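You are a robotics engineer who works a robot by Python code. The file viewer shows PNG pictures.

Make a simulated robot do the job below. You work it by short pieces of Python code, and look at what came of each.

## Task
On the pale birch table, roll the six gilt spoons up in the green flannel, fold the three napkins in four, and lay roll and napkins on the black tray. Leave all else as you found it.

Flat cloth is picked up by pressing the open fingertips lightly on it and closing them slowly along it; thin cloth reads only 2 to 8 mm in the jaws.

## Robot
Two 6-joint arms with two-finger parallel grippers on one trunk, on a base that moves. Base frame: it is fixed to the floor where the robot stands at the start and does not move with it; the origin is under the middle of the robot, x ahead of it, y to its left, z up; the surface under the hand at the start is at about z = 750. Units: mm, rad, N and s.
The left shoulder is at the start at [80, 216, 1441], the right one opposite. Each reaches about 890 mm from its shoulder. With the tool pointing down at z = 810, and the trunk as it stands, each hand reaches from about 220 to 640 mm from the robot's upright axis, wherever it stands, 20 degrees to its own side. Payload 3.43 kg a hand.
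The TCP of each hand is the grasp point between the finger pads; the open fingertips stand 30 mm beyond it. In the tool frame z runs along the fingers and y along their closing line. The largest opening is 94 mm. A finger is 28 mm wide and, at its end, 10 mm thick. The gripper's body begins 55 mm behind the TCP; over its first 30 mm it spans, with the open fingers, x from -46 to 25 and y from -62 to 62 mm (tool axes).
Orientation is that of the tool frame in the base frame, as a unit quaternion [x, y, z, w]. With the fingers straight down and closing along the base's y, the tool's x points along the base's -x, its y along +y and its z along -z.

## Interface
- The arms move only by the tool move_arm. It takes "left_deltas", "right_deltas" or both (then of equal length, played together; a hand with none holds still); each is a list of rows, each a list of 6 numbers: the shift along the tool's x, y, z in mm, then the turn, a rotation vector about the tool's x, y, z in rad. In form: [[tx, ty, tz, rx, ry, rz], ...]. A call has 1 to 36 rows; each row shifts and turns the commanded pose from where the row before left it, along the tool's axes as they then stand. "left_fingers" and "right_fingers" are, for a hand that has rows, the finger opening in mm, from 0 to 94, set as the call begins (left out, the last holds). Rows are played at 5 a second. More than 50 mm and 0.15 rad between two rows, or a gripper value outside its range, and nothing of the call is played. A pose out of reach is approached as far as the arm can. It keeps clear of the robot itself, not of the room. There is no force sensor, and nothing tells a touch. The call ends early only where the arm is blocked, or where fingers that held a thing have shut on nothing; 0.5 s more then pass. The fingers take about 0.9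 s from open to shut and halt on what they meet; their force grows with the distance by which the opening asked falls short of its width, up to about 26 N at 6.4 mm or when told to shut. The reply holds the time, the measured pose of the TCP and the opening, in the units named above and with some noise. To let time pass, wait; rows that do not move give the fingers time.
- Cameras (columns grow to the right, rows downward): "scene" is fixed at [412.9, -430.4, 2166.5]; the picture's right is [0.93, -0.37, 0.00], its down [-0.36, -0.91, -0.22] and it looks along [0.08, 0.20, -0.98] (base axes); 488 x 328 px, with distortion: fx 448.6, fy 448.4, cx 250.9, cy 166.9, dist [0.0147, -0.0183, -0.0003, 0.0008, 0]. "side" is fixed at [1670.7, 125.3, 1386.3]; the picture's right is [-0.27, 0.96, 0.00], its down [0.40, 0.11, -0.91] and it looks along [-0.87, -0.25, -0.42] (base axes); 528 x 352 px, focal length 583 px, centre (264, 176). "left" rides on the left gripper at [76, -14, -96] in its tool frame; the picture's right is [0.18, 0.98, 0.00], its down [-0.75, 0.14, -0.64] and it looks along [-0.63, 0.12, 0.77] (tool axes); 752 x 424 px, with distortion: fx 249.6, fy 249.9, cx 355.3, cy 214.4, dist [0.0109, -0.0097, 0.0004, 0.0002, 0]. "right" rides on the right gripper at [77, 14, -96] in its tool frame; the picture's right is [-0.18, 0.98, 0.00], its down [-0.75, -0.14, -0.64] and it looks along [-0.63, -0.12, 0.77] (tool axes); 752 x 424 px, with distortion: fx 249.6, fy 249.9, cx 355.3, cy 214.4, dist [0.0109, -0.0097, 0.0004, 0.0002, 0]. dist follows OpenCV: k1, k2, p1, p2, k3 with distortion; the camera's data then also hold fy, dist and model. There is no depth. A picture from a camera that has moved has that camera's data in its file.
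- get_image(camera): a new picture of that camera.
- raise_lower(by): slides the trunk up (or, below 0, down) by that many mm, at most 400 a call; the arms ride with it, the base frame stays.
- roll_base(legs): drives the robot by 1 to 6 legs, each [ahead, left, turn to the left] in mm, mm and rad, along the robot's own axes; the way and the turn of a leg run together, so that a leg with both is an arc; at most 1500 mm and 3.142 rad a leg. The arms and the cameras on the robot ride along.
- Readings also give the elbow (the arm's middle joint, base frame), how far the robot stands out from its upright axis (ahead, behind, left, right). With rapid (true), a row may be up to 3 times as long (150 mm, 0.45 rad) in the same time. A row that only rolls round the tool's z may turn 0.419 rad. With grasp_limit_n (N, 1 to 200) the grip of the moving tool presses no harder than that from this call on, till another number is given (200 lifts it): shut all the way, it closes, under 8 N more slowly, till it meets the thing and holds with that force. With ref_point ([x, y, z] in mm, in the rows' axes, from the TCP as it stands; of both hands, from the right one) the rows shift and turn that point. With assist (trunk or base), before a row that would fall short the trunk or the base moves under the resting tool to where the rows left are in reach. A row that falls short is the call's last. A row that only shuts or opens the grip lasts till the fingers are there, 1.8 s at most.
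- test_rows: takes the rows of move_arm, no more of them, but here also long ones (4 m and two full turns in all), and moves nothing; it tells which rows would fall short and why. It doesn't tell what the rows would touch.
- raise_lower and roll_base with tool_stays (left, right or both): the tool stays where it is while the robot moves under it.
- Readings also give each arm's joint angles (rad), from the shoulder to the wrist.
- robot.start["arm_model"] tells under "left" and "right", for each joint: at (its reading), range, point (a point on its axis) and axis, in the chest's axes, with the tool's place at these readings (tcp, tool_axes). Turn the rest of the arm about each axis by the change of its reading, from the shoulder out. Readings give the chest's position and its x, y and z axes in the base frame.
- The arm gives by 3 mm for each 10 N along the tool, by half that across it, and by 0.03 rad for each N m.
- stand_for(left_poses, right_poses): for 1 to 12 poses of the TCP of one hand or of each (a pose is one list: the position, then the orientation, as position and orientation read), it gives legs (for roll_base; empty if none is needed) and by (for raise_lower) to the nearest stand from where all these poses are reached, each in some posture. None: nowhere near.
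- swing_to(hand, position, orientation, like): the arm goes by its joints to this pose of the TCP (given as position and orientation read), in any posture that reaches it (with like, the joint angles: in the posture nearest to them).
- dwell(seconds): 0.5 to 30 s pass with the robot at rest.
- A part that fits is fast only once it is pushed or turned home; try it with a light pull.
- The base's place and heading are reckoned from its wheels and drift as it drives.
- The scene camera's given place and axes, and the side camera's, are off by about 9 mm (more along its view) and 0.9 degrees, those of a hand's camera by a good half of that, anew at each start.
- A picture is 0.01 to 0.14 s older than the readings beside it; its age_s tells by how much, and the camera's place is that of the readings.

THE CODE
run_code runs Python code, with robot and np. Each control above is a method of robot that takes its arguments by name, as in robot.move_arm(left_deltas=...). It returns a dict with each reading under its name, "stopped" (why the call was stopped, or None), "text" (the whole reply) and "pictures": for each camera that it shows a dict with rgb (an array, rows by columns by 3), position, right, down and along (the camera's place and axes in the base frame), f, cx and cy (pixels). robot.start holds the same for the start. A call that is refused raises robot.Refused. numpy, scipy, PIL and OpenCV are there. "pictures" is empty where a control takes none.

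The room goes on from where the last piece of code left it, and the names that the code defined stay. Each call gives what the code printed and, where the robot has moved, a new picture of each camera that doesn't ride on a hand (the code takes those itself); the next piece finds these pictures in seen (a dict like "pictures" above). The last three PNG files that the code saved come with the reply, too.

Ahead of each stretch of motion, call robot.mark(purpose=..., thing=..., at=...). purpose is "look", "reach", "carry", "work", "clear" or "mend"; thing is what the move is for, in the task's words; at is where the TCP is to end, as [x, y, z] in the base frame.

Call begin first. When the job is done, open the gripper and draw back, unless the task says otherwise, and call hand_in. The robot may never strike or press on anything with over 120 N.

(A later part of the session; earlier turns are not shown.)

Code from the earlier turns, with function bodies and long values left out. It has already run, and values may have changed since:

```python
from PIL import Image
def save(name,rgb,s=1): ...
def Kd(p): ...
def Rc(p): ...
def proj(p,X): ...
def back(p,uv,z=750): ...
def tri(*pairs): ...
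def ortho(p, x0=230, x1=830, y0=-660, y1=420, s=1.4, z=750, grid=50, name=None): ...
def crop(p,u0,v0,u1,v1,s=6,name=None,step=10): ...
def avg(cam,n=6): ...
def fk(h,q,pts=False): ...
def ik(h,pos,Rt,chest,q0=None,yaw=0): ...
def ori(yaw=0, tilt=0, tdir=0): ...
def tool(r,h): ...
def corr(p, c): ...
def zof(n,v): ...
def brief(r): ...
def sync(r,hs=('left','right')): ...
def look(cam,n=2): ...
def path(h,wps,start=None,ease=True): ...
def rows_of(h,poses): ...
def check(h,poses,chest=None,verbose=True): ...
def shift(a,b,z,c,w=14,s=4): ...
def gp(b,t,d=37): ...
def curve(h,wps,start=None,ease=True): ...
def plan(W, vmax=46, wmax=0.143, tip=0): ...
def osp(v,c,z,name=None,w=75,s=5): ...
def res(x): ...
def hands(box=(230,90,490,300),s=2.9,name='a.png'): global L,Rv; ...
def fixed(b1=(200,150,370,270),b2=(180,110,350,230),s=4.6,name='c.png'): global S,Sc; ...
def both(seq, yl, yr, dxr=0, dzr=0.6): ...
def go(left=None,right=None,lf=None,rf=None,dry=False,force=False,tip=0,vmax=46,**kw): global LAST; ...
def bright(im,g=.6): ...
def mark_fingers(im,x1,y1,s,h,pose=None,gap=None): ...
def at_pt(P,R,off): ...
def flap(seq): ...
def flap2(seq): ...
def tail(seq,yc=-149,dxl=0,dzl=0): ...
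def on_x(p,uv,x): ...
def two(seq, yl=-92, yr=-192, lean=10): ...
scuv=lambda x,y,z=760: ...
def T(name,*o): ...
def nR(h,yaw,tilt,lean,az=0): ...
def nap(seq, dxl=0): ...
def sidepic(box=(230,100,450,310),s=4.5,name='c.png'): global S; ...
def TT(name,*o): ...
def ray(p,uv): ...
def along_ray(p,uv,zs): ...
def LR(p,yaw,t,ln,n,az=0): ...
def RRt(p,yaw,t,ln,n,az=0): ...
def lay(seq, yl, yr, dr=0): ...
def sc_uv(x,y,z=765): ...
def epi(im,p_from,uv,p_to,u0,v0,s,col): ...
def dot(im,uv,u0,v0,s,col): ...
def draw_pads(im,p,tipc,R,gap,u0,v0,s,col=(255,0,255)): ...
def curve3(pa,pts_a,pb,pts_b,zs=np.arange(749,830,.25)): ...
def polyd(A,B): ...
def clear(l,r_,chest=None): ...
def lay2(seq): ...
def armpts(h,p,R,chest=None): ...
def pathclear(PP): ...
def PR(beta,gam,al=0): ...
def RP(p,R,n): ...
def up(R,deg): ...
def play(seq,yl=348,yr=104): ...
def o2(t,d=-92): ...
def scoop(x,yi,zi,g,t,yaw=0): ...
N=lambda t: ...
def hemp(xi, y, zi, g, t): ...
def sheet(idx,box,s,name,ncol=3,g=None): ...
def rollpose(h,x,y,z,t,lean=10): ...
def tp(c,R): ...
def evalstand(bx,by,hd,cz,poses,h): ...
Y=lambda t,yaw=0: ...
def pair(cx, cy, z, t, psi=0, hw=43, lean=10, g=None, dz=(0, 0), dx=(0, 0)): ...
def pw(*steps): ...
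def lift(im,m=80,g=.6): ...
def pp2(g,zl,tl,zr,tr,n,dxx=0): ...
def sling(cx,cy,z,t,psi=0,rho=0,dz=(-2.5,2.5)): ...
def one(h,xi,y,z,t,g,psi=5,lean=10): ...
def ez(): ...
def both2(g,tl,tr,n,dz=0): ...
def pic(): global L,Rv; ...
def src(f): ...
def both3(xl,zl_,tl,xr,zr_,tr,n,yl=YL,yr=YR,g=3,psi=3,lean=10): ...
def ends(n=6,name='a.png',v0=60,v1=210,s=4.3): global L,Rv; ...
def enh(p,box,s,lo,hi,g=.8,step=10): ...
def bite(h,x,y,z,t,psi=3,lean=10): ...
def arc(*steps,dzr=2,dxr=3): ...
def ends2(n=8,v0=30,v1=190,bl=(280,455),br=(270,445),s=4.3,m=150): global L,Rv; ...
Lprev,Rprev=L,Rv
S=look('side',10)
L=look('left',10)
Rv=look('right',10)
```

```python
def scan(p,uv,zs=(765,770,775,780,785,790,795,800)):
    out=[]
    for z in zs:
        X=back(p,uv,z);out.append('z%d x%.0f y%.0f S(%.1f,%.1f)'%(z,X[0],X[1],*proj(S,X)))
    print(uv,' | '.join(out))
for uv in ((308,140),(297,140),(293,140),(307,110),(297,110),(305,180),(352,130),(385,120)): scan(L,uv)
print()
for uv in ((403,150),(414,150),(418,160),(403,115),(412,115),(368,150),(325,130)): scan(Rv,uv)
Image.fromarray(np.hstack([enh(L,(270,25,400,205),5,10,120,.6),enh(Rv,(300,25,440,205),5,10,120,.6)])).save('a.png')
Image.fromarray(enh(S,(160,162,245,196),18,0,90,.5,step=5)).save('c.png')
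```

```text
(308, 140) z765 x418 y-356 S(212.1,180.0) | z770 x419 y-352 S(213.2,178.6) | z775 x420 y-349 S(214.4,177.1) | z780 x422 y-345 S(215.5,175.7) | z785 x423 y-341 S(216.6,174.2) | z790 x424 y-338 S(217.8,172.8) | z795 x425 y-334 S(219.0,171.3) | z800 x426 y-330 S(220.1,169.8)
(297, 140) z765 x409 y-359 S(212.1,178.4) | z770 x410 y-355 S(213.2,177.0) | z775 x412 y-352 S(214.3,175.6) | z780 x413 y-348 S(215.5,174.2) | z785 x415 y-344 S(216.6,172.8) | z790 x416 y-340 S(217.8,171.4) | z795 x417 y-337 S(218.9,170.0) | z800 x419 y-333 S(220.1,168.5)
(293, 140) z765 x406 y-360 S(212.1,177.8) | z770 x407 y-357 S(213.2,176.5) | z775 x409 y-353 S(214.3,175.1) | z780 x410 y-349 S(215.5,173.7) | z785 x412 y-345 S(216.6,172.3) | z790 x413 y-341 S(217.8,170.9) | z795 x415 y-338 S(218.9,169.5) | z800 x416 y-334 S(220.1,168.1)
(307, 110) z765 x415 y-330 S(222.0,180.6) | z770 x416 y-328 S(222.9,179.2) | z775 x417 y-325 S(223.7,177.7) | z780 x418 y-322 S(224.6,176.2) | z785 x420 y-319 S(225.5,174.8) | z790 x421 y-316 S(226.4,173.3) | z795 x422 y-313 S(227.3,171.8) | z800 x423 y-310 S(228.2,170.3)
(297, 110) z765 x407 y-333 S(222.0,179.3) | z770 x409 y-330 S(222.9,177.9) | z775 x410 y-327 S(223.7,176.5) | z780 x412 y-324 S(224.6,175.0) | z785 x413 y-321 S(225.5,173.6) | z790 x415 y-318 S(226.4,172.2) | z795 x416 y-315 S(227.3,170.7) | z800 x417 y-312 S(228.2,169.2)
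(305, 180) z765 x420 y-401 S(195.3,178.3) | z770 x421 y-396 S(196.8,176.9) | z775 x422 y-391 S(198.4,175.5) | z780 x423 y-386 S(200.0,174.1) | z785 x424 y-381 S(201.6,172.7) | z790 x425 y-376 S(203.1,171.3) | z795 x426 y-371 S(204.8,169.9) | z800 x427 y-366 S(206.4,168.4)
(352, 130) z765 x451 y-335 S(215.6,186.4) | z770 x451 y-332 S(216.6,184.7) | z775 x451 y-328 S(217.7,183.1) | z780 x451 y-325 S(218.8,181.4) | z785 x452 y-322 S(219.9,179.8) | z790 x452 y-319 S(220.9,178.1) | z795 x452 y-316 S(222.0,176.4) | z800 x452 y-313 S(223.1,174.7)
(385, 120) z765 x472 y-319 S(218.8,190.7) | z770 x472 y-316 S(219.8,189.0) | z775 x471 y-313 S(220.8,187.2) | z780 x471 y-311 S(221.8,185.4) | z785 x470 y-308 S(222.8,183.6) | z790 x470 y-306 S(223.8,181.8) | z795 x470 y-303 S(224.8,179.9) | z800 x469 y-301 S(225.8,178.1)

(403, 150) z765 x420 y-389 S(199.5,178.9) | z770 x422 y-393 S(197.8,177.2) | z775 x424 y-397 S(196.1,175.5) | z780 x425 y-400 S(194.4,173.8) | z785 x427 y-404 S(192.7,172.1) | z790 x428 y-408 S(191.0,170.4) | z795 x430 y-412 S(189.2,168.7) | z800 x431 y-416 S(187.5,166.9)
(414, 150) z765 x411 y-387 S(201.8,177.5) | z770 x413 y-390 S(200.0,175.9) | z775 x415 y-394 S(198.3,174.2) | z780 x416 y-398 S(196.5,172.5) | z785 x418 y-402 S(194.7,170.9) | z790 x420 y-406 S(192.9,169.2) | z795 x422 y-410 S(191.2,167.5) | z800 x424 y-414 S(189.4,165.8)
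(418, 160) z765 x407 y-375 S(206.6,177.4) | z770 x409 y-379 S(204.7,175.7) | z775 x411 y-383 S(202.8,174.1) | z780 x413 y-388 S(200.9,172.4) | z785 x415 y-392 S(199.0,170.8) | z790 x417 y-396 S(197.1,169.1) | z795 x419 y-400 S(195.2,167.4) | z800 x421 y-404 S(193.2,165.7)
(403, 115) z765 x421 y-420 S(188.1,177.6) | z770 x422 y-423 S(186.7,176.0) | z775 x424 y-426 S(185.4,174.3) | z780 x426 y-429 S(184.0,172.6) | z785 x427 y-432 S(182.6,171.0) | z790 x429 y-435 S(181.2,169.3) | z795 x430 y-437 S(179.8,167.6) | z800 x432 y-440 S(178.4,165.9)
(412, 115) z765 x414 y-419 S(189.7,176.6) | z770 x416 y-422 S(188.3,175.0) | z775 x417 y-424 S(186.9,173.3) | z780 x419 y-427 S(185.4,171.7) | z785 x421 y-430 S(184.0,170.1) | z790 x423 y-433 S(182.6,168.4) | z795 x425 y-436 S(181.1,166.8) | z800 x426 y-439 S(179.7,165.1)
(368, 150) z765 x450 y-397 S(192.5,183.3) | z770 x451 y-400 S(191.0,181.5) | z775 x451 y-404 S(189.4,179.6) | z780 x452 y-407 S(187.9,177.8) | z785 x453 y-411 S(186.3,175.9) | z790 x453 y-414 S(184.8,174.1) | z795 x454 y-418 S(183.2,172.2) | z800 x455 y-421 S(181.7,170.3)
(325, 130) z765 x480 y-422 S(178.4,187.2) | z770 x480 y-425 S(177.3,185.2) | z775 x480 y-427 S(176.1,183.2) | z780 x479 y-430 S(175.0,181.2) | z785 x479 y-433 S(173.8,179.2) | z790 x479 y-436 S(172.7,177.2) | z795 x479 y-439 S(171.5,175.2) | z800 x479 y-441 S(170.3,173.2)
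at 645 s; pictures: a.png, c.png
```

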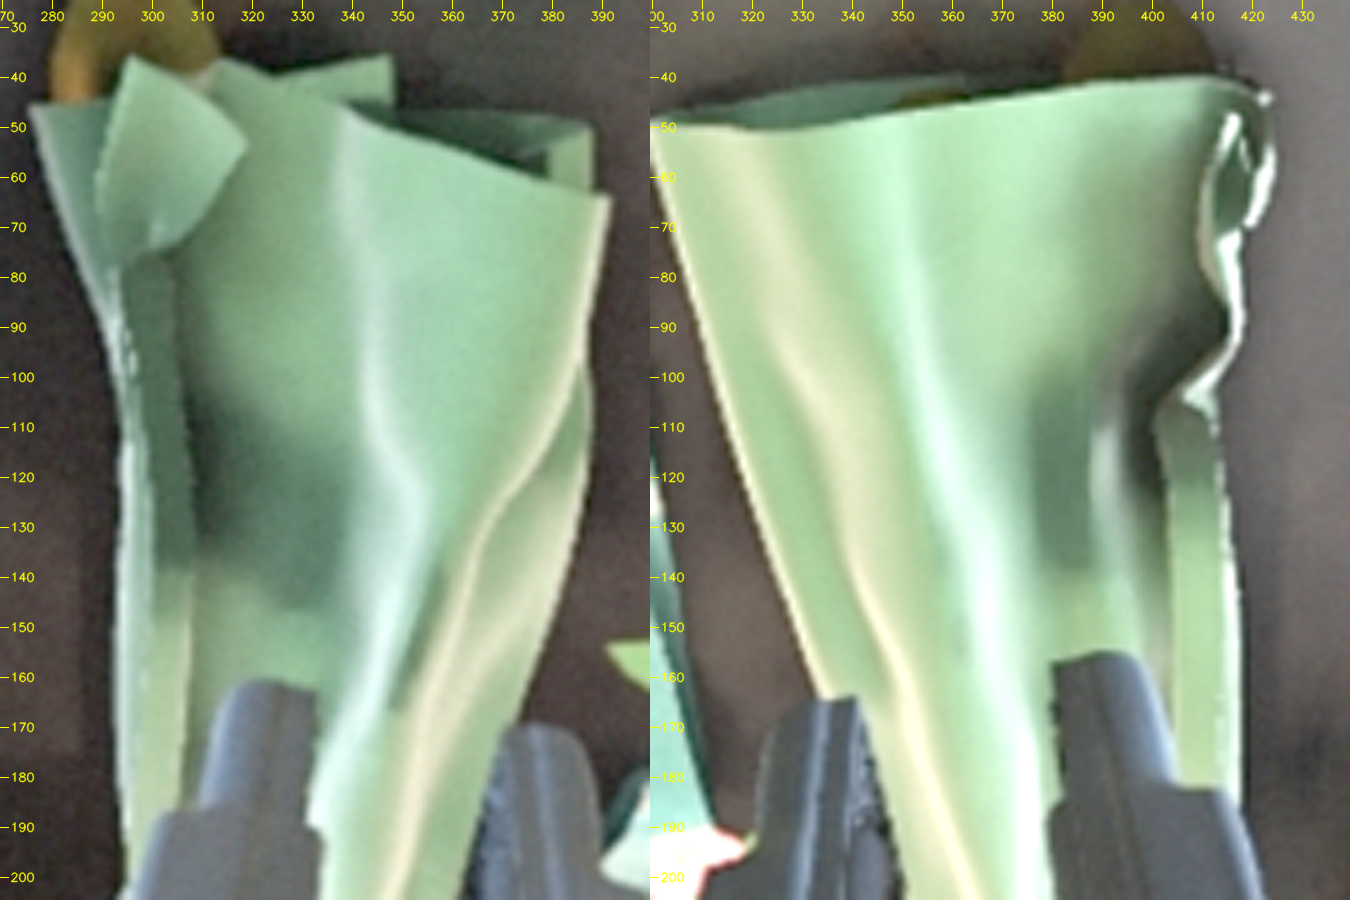

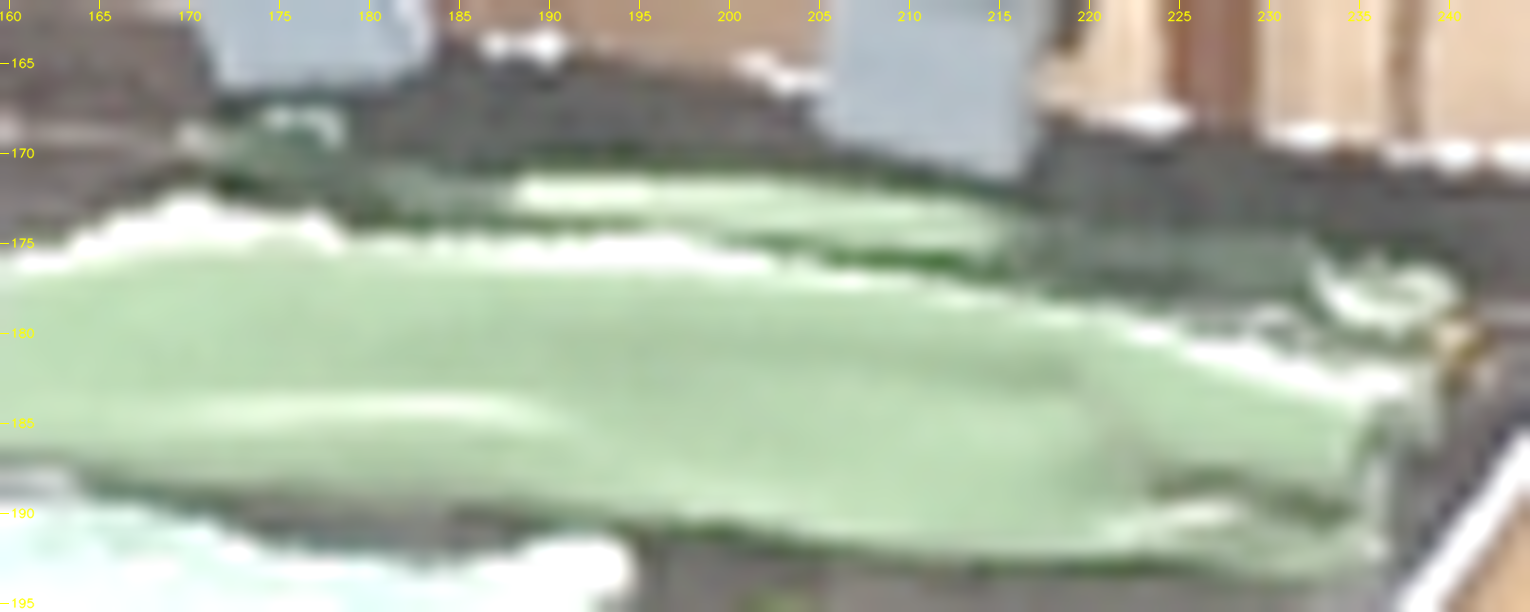

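```python
def two(l,r_,n,lean=3,psi=3.5):
    # l,r_: (x,y,z,t) of the middle between the fingertips
    return [(*bite('left',*l,psi,lean),n)],[(*bite('right',*r_,psi,lean),n)]
def seq(*st):
    a=[];b=[]
    for s in st: a+=s[0];b+=s[1]
    return dict(left=a,right=b,tip=30)
robot.mark(purpose="mend",thing="flannel roll (pull the tail tight)",at=[413,-322,823])
W=seq(two((428,-326,815,-4),(434,-438,817,-4),2,lean=6),two((413,-322,794,-2),(421,-446,798,-2),3))
PP=go(**W,dry=True);pathclear(PP)
r=go(**W,lf=24,rf=24)
Lprev,Rprev=L,Rv
ends2(v0=60,v1=220,bl=(290,465),br=(240,415))
sidepic((150,145,260,205),12,'c.png')
```

```text
left rows 5 max step 20 turn 0.057 ik err 0.0 margin 0.30 dq 0.07 elbow z 1034 [-0.69  0.21  1.46  0.06 -1.66 -0.82]
right rows 5 max step 20 turn 0.057 ik err 0.0 margin 0.12 dq 0.08 elbow z 1018 [-0.03 -0.04  1.77  0.05 -1.77 -1.59]
5 rows: every row is in reach
[97, 118, 124]
t=646.3 stop=None | l [413.0, -319.8, 824.1] gap 23.5 err [-0.9, 0.6, 0.2] 0.006 | r [420.9, -447.6, 828.6] gap 23.8 err [-1.2, -0.1, 0.7] 0.006
at 646 s; pictures: scene, side, a.png, c.png
```

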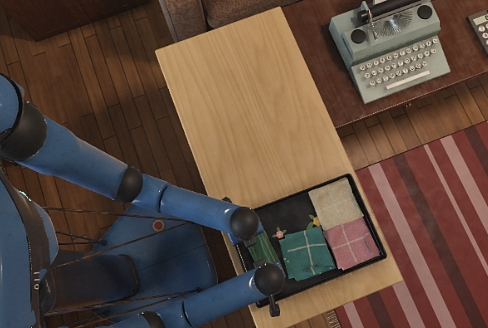

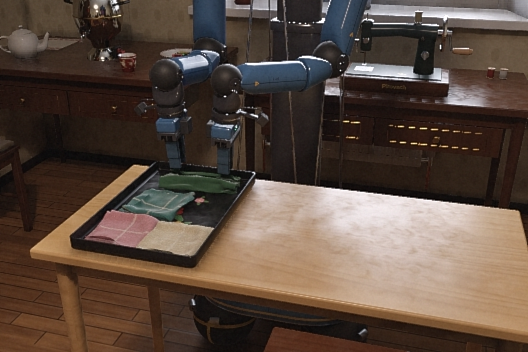

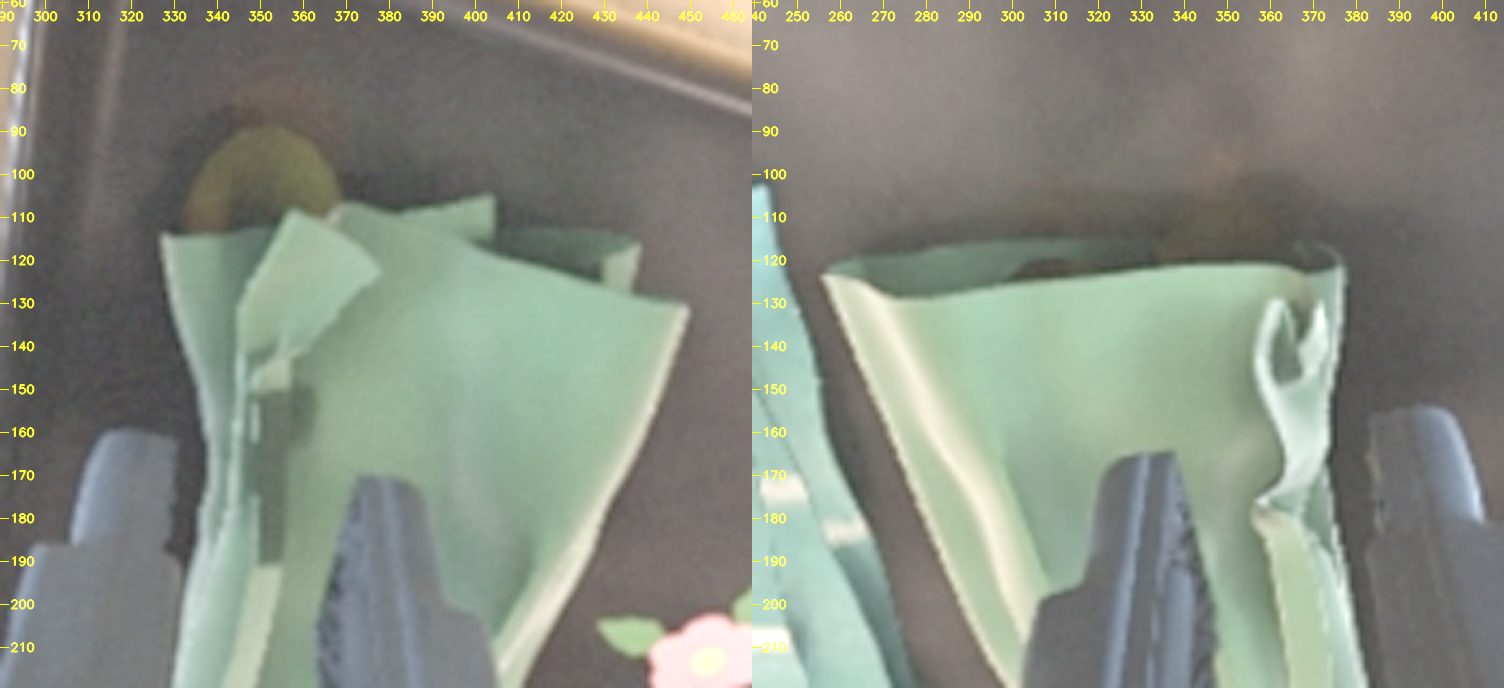

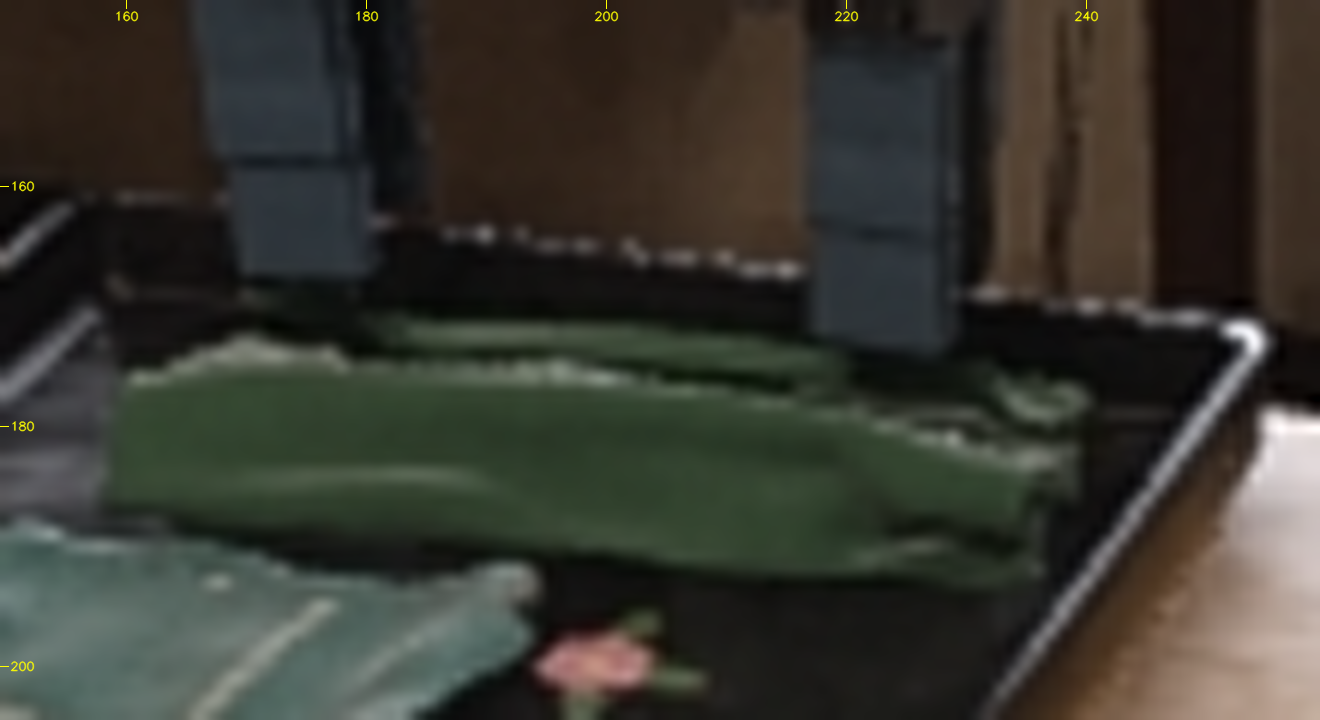

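```python
for nm,a,b in (('Lcorner',(Lprev,(319,53)),(L,(378,122))),('Lfoldend',(Lprev,(295,35.5)),(L,(357.5,108.5))),('Lnear',(Lprev,(275.5,46)),(L,(327,114))),('Lkink',(Lprev,(294,77)),(L,(348,142))),('Lbowl',(Lprev,(296,16)),(L,(353,89))),('Lflap',(Lprev,(348,36)),(L,(404,105))),('Ltailedge',(Lprev,(314,36.5)),(L,(371,106.5))),('Lfar',(Lprev,(391.5,64)),(L,(450,131))),('Lfar2',(Lprev,(388,49)),(L,(439,116.5))),
  ('Rkink',(Rprev,(403,107)),(Rv,(356.5,177))),('Rcorner',(Rprev,(416,48)),(Rv,(362,130))),('Rfar',(Rprev,(298,49)),(Rv,(256,123))),('Rbowl',(Rprev,(399,24)),(Rv,(348,107))),('Rnotch',(Rprev,(418,71)),(Rv,(367,149)))):
    X,e=tri(a,b);print(nm,np.round(X,1),e)
for p,uvs in ((L,[(356,170),(349,170),(344,170),(338,170),(355,190),(343,190),(337,190)]),(Rv,[(357,145),(363,165),(373,165),(357,178),(371,183),(375,183)])):
    for uv in uvs: print(uv,[np.round(back(p,uv,z)[:2],0).tolist() for z in (770,778,786)])
Image.fromarray(np.hstack([enh(L,(315,95,415,215),7.5,10,130,.6),enh(Rv,(310,95,410,215),7.5,10,130,.6)])).save('a.png')
```

```text
Lcorner [ 420.7 -287.2  774.5] [array([ 0.1, -0.2]), array([-0.1,  0.2])]
Lfoldend [ 406.7 -281.8  777.4] [array([-0. ,  0.1]), array([ 0., -0.])]
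Lnear [ 389.7 -296.1  762.1] [array([ 0.1, -0.2]), array([-0.1,  0.2])]
Lkink [ 406.5 -305.4  774. ] [array([ 0.2, -0.8]), array([-0.3,  0.8])]
Lbowl [ 402.  -276.9  762.5] [array([-0. ,  0.3]), array([ 0.1, -0.2])]
Lflap [ 434.1 -277.1  763.6] [array([ 0. , -0.2]), array([-0.1,  0.2])]
Ltailedge [ 414.8 -282.4  766.7] [array([ 0. , -0.1]), array([-0. ,  0.1])]
Lfar [ 463.4 -279.9  775.7] [array([-0.1,  0.2]), array([ 0.1, -0.2])]
Lfar2 [ 459.  -278.2  759.6] [array([-0.3,  0.9]), array([ 0.4, -0.8])]
Rkink [ 424.7 -432.8  777.6] [array([0.2, 0.4]), array([-0.2, -0.4])]
Rcorner [ 417.5 -465.8  777.8] [array([0.4, 1.1]), array([-0.4, -1. ])]
Rfar [ 483.7 -473.   761.9] [array([0.7, 1.3]), array([-0.7, -1.1])]
Rbowl [ 424.2 -476.   766.3] [array([0.4, 1.1]), array([-0.4, -0.9])]
Rnotch [ 415.7 -453.4  778.4] [array([0.5, 1.1]), array([-0.5, -1. ])]
(356, 170) [[417.0, -326.0], [416.0, -321.0], [415.0, -316.0]]
(349, 170) [[413.0, -327.0], [412.0, -322.0], [411.0, -317.0]]
(344, 170) [[409.0, -328.0], [409.0, -323.0], [408.0, -318.0]]
(338, 170) [[405.0, -330.0], [405.0, -324.0], [404.0, -319.0]]
(355, 190) [[421.0, -343.0], [420.0, -337.0], [419.0, -331.0]]
(343, 190) [[412.0, -346.0], [412.0, -340.0], [411.0, -334.0]]
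(337, 190) [[408.0, -347.0], [408.0, -341.0], [407.0, -335.0]]
(357, 145) [[422.0, -452.0], [421.0, -456.0], [421.0, -460.0]]
(363, 165) [[419.0, -436.0], [419.0, -441.0], [419.0, -446.0]]
(373, 165) [[412.0, -435.0], [413.0, -440.0], [413.0, -445.0]]
(357, 178) [[425.0, -426.0], [424.0, -432.0], [424.0, -437.0]]
(371, 183) [[415.0, -420.0], [415.0, -426.0], [415.0, -432.0]]
(375, 183) [[412.0, -420.0], [412.0, -426.0], [413.0, -432.0]]
at 646 s; pictures: a.png
```

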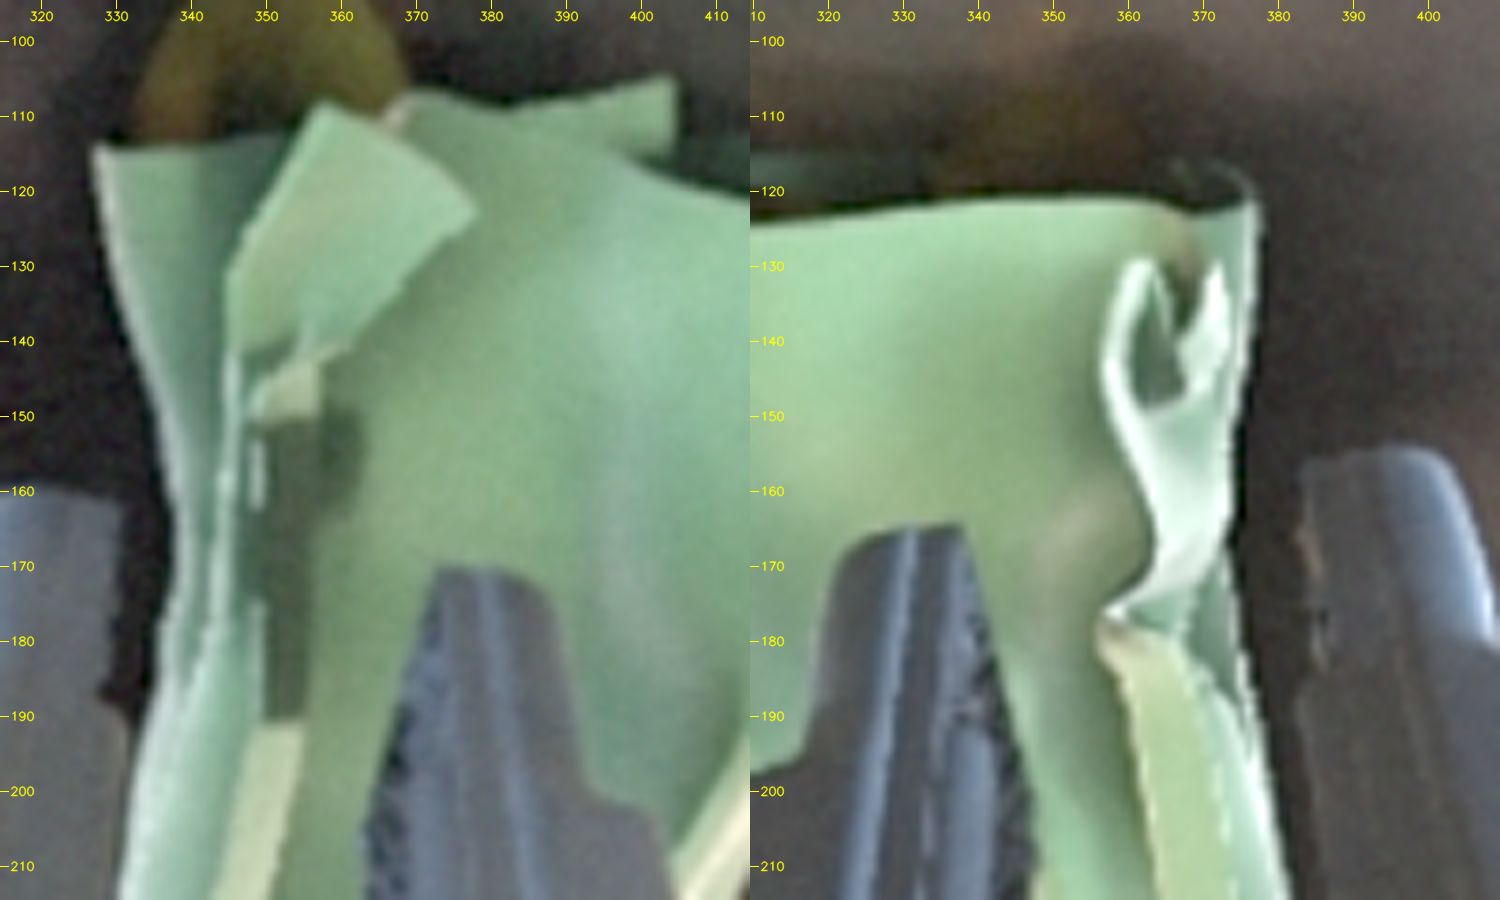

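```python
robot.mark(purpose="mend",thing="flannel roll (pull the tail tight)",at=[413,-320,801])
r=go(**seq(two((413.5,-322,776,-4),(419.5,-446,780,-4),2),two((413.5,-322,772,-4),(419.5,-446,776,-4),2)))
print(ez())
ends2(v0=90,v1=230,bl=(295,470),br=(235,410))
sidepic((150,150,260,205),12,'c.png')
```

```text
t=647.5 stop=None | l [414.7, -320.5, 802.0] gap 23.5 err [-0.8, -0.2, 0.1] 0.005 | r [421.3, -447.0, 805.8] gap 23.8 err [-0.4, 0.4, -0.1] 0.006
[np.float64(0.1), np.float64(-0.1)]
at 648 s; pictures: scene, side, a.png, c.png
```

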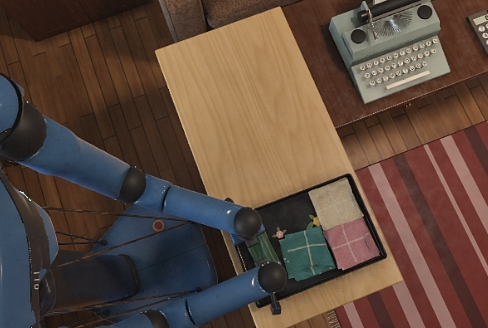

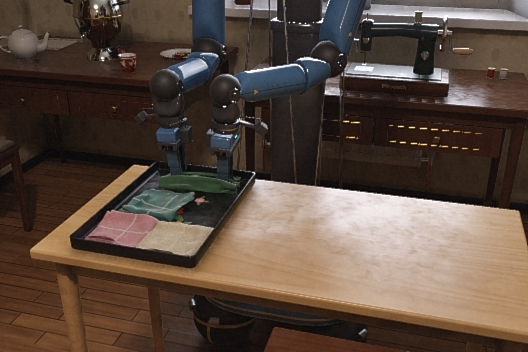

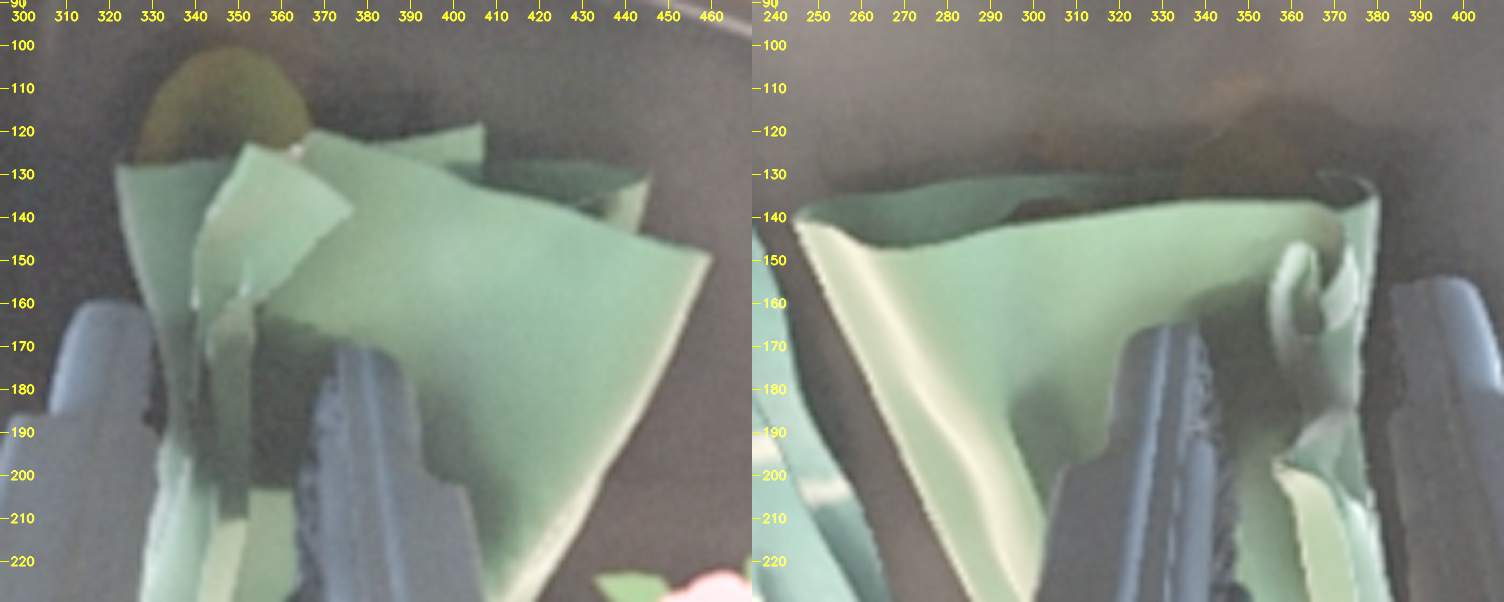

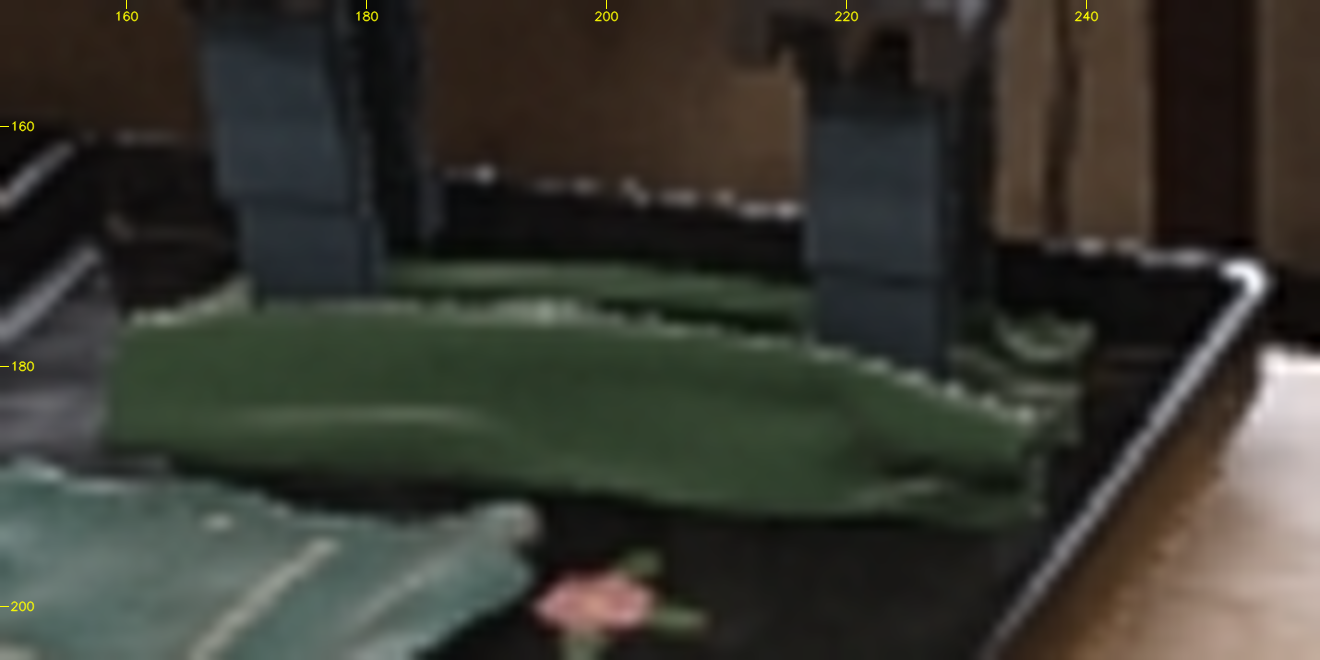

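```python
r=go(**seq(two((412,-322,771.5,-2),(417.5,-446,775,-2),6)),lf=0,rf=0,grasp_limit_n=7.9)
print(ez())
ends2(v0=90,v1=230,bl=(295,470),br=(235,410))
sidepic((150,150,260,205),12,'c.png')
```

```text
left rows 6 max step 1 turn 0.008 ik err 0.0 margin 0.40 dq 0.01 elbow z 1034 [-0.69  0.21  1.39  0.06 -1.59 -0.82]
right rows 6 max step 1 turn 0.008 ik err 0.0 margin 0.28 dq 0.01 elbow z 1017 [-0.03 -0.05  1.71  0.05 -1.7  -1.59]
t=649.1 stop=None | l [412.3, -320.5, 801.7] gap 5.5 err [-0.6, -0.1, 0.3] 0.006 | r [418.0, -447.1, 805.6] gap 2.2 err [-0.6, 0.4, 0.7] 0.007
[np.float64(0.3), np.float64(0.7)]
at 649 s; pictures: scene, side, a.png, c.png
```

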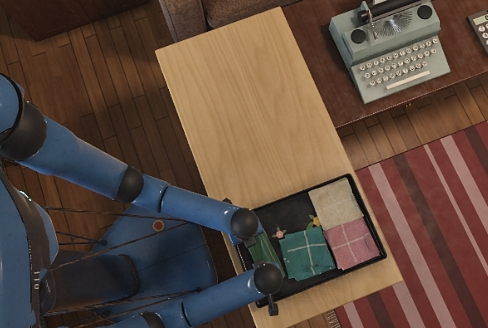

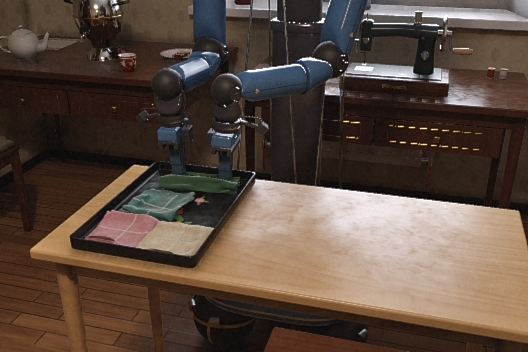

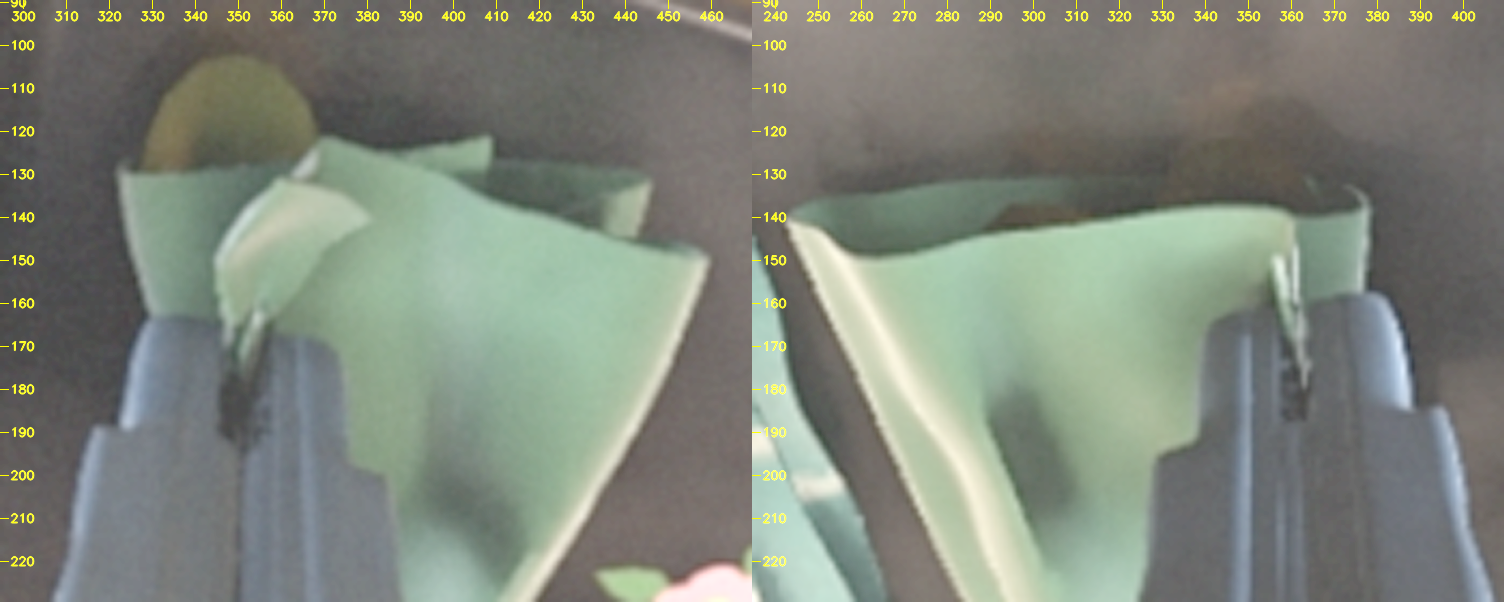

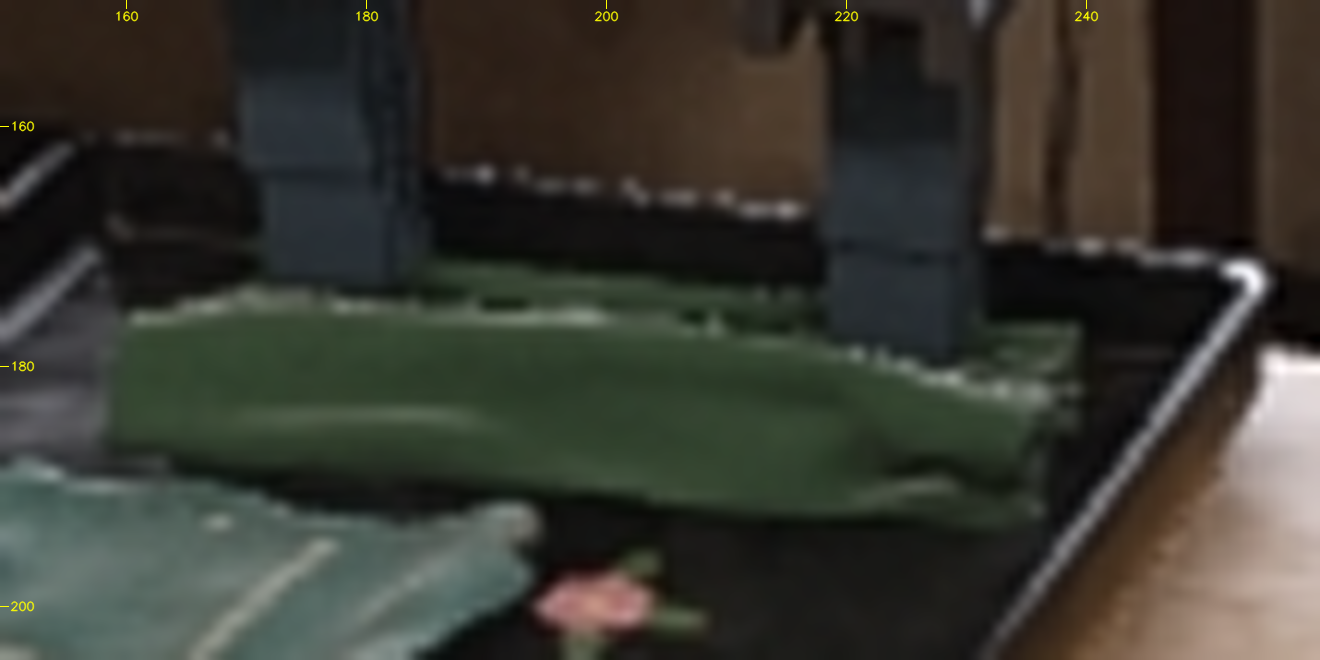

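```python
Lprev,Rprev=L,Rv
robot.mark(purpose="mend",thing="flannel roll (pull the tail tight)",at=[388,-320,814])
r=go(**seq(two((407,-322,781,2),(412,-446,785,2),3),two((393,-322,785,8),(398,-446,789,8),4)),lf=0,rf=0,grasp_limit_n=12)
print(ez())
ends2(v0=80,v1=240,bl=(310,485),br=(220,395))
sidepic((150,150,260,205),12,'c.png')
Image.fromarray(np.vstack([np.hstack([lift(ortho(p,360,500,-500,-250,3,765,20),150,.45) for p in ps]) for ps in ((Lprev,Rprev),(L,Rv))])).save('b.png')
```

```text
left rows 7 max step 6 turn 0.034 ik err 0.2 margin 0.42 dq 0.04 elbow z 1023 [-0.79  0.09  1.58 -0.07 -1.54 -0.73]
right rows 7 max step 6 turn 0.034 ik err 0.2 margin 0.31 dq 0.04 elbow z 1017 [-0.03 -0.21  1.91  0.06 -1.56 -1.6 ]
t=651.0 stop=None | l [387.5, -320.6, 815.5] gap 6.0 err [-1.2, 0.1, 0.8] 0.004 | r [393.5, -447.8, 819.6] gap 2.0 err [-0.4, 0.0, 0.9] 0.006
[np.float64(0.8), np.float64(0.9)]
at 651 s; pictures: scene, side, a.png, c.png, b.png
```

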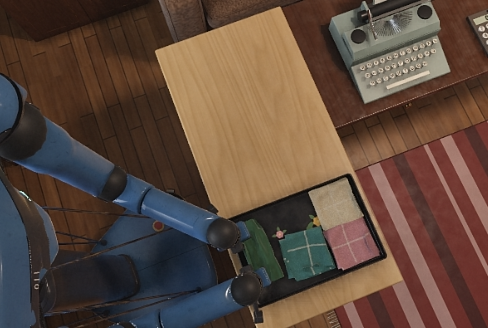

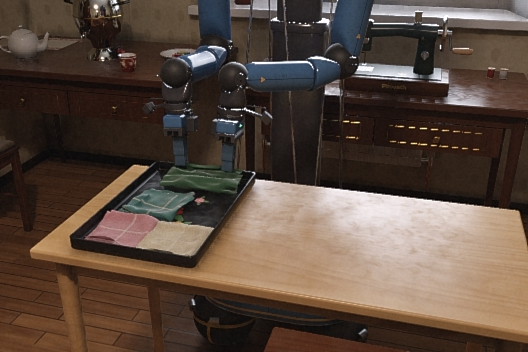

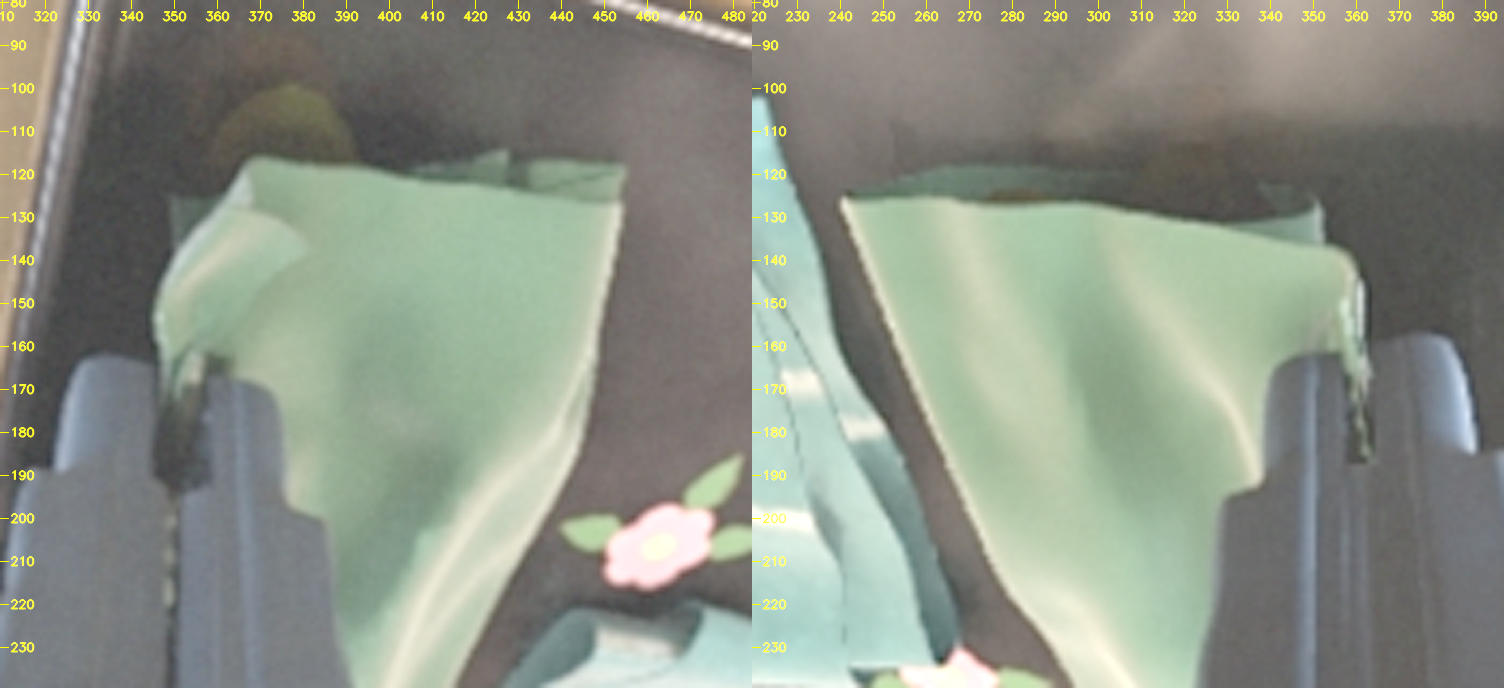

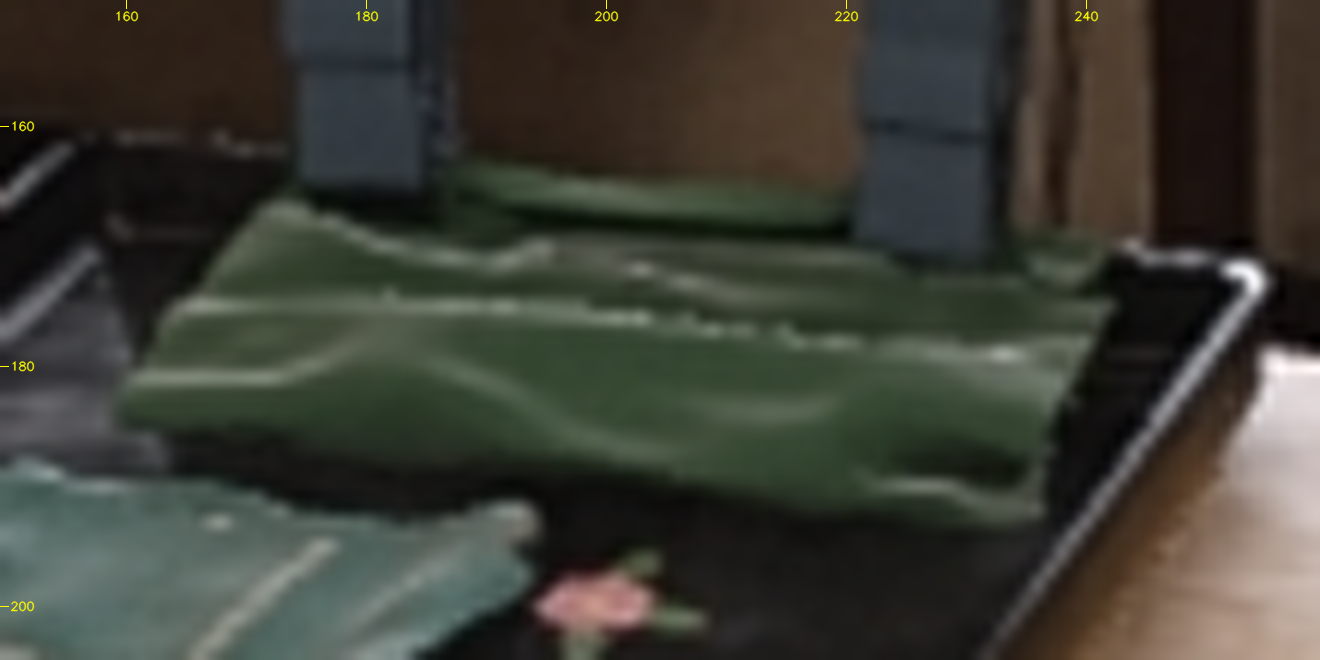

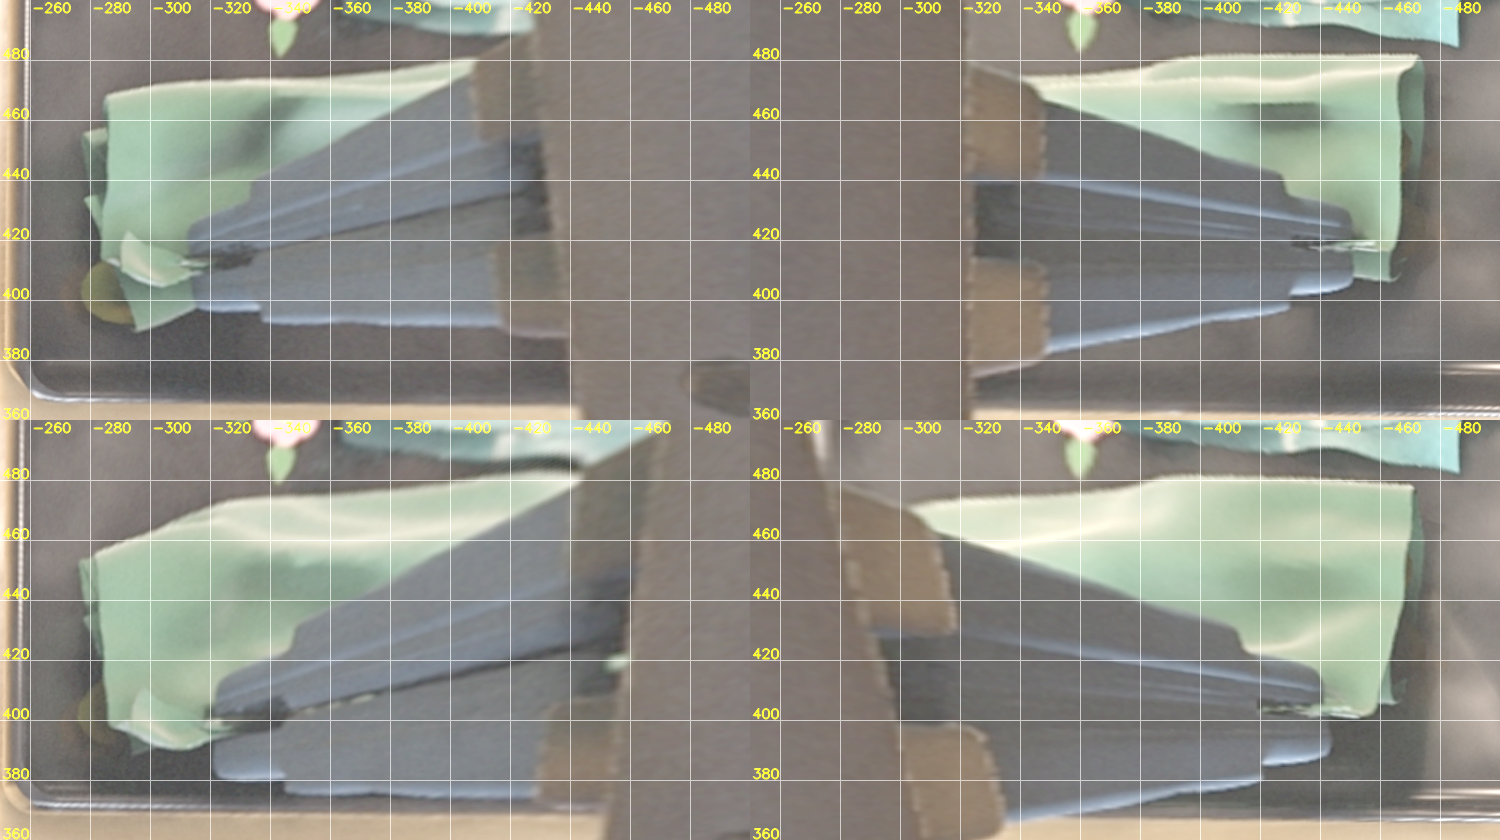

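```python
Lprev,Rprev=L,Rv
def orth2(prev=True,box=(360,500,-500,-250),z=765,name='b.png'):
    rows=((Lprev,Rprev),(L,Rv)) if prev else ((L,Rv),)
    Image.fromarray(np.vstack([np.hstack([lift(ortho(p,*box,3,z,20),150,.45) for p in ps]) for ps in rows])).save(name)
r=go(**seq(two((379,-322,787,12),(383,-446,790,12),5)))
ends2(v0=80,v1=240,bl=(310,485),br=(220,395))
sidepic((150,150,260,205),12,'c.png')
orth2()
```

```text
t=652.2 stop=None | l [372.1, -320.6, 816.9] gap 6.0 err [-0.6, 0.2, 0.6] 0.007 | r [375.7, -447.8, 819.6] gap 2.0 err [-1.2, 0.1, 0.3] 0.008
at 652 s; pictures: scene, side, a.png, c.png, b.png
```

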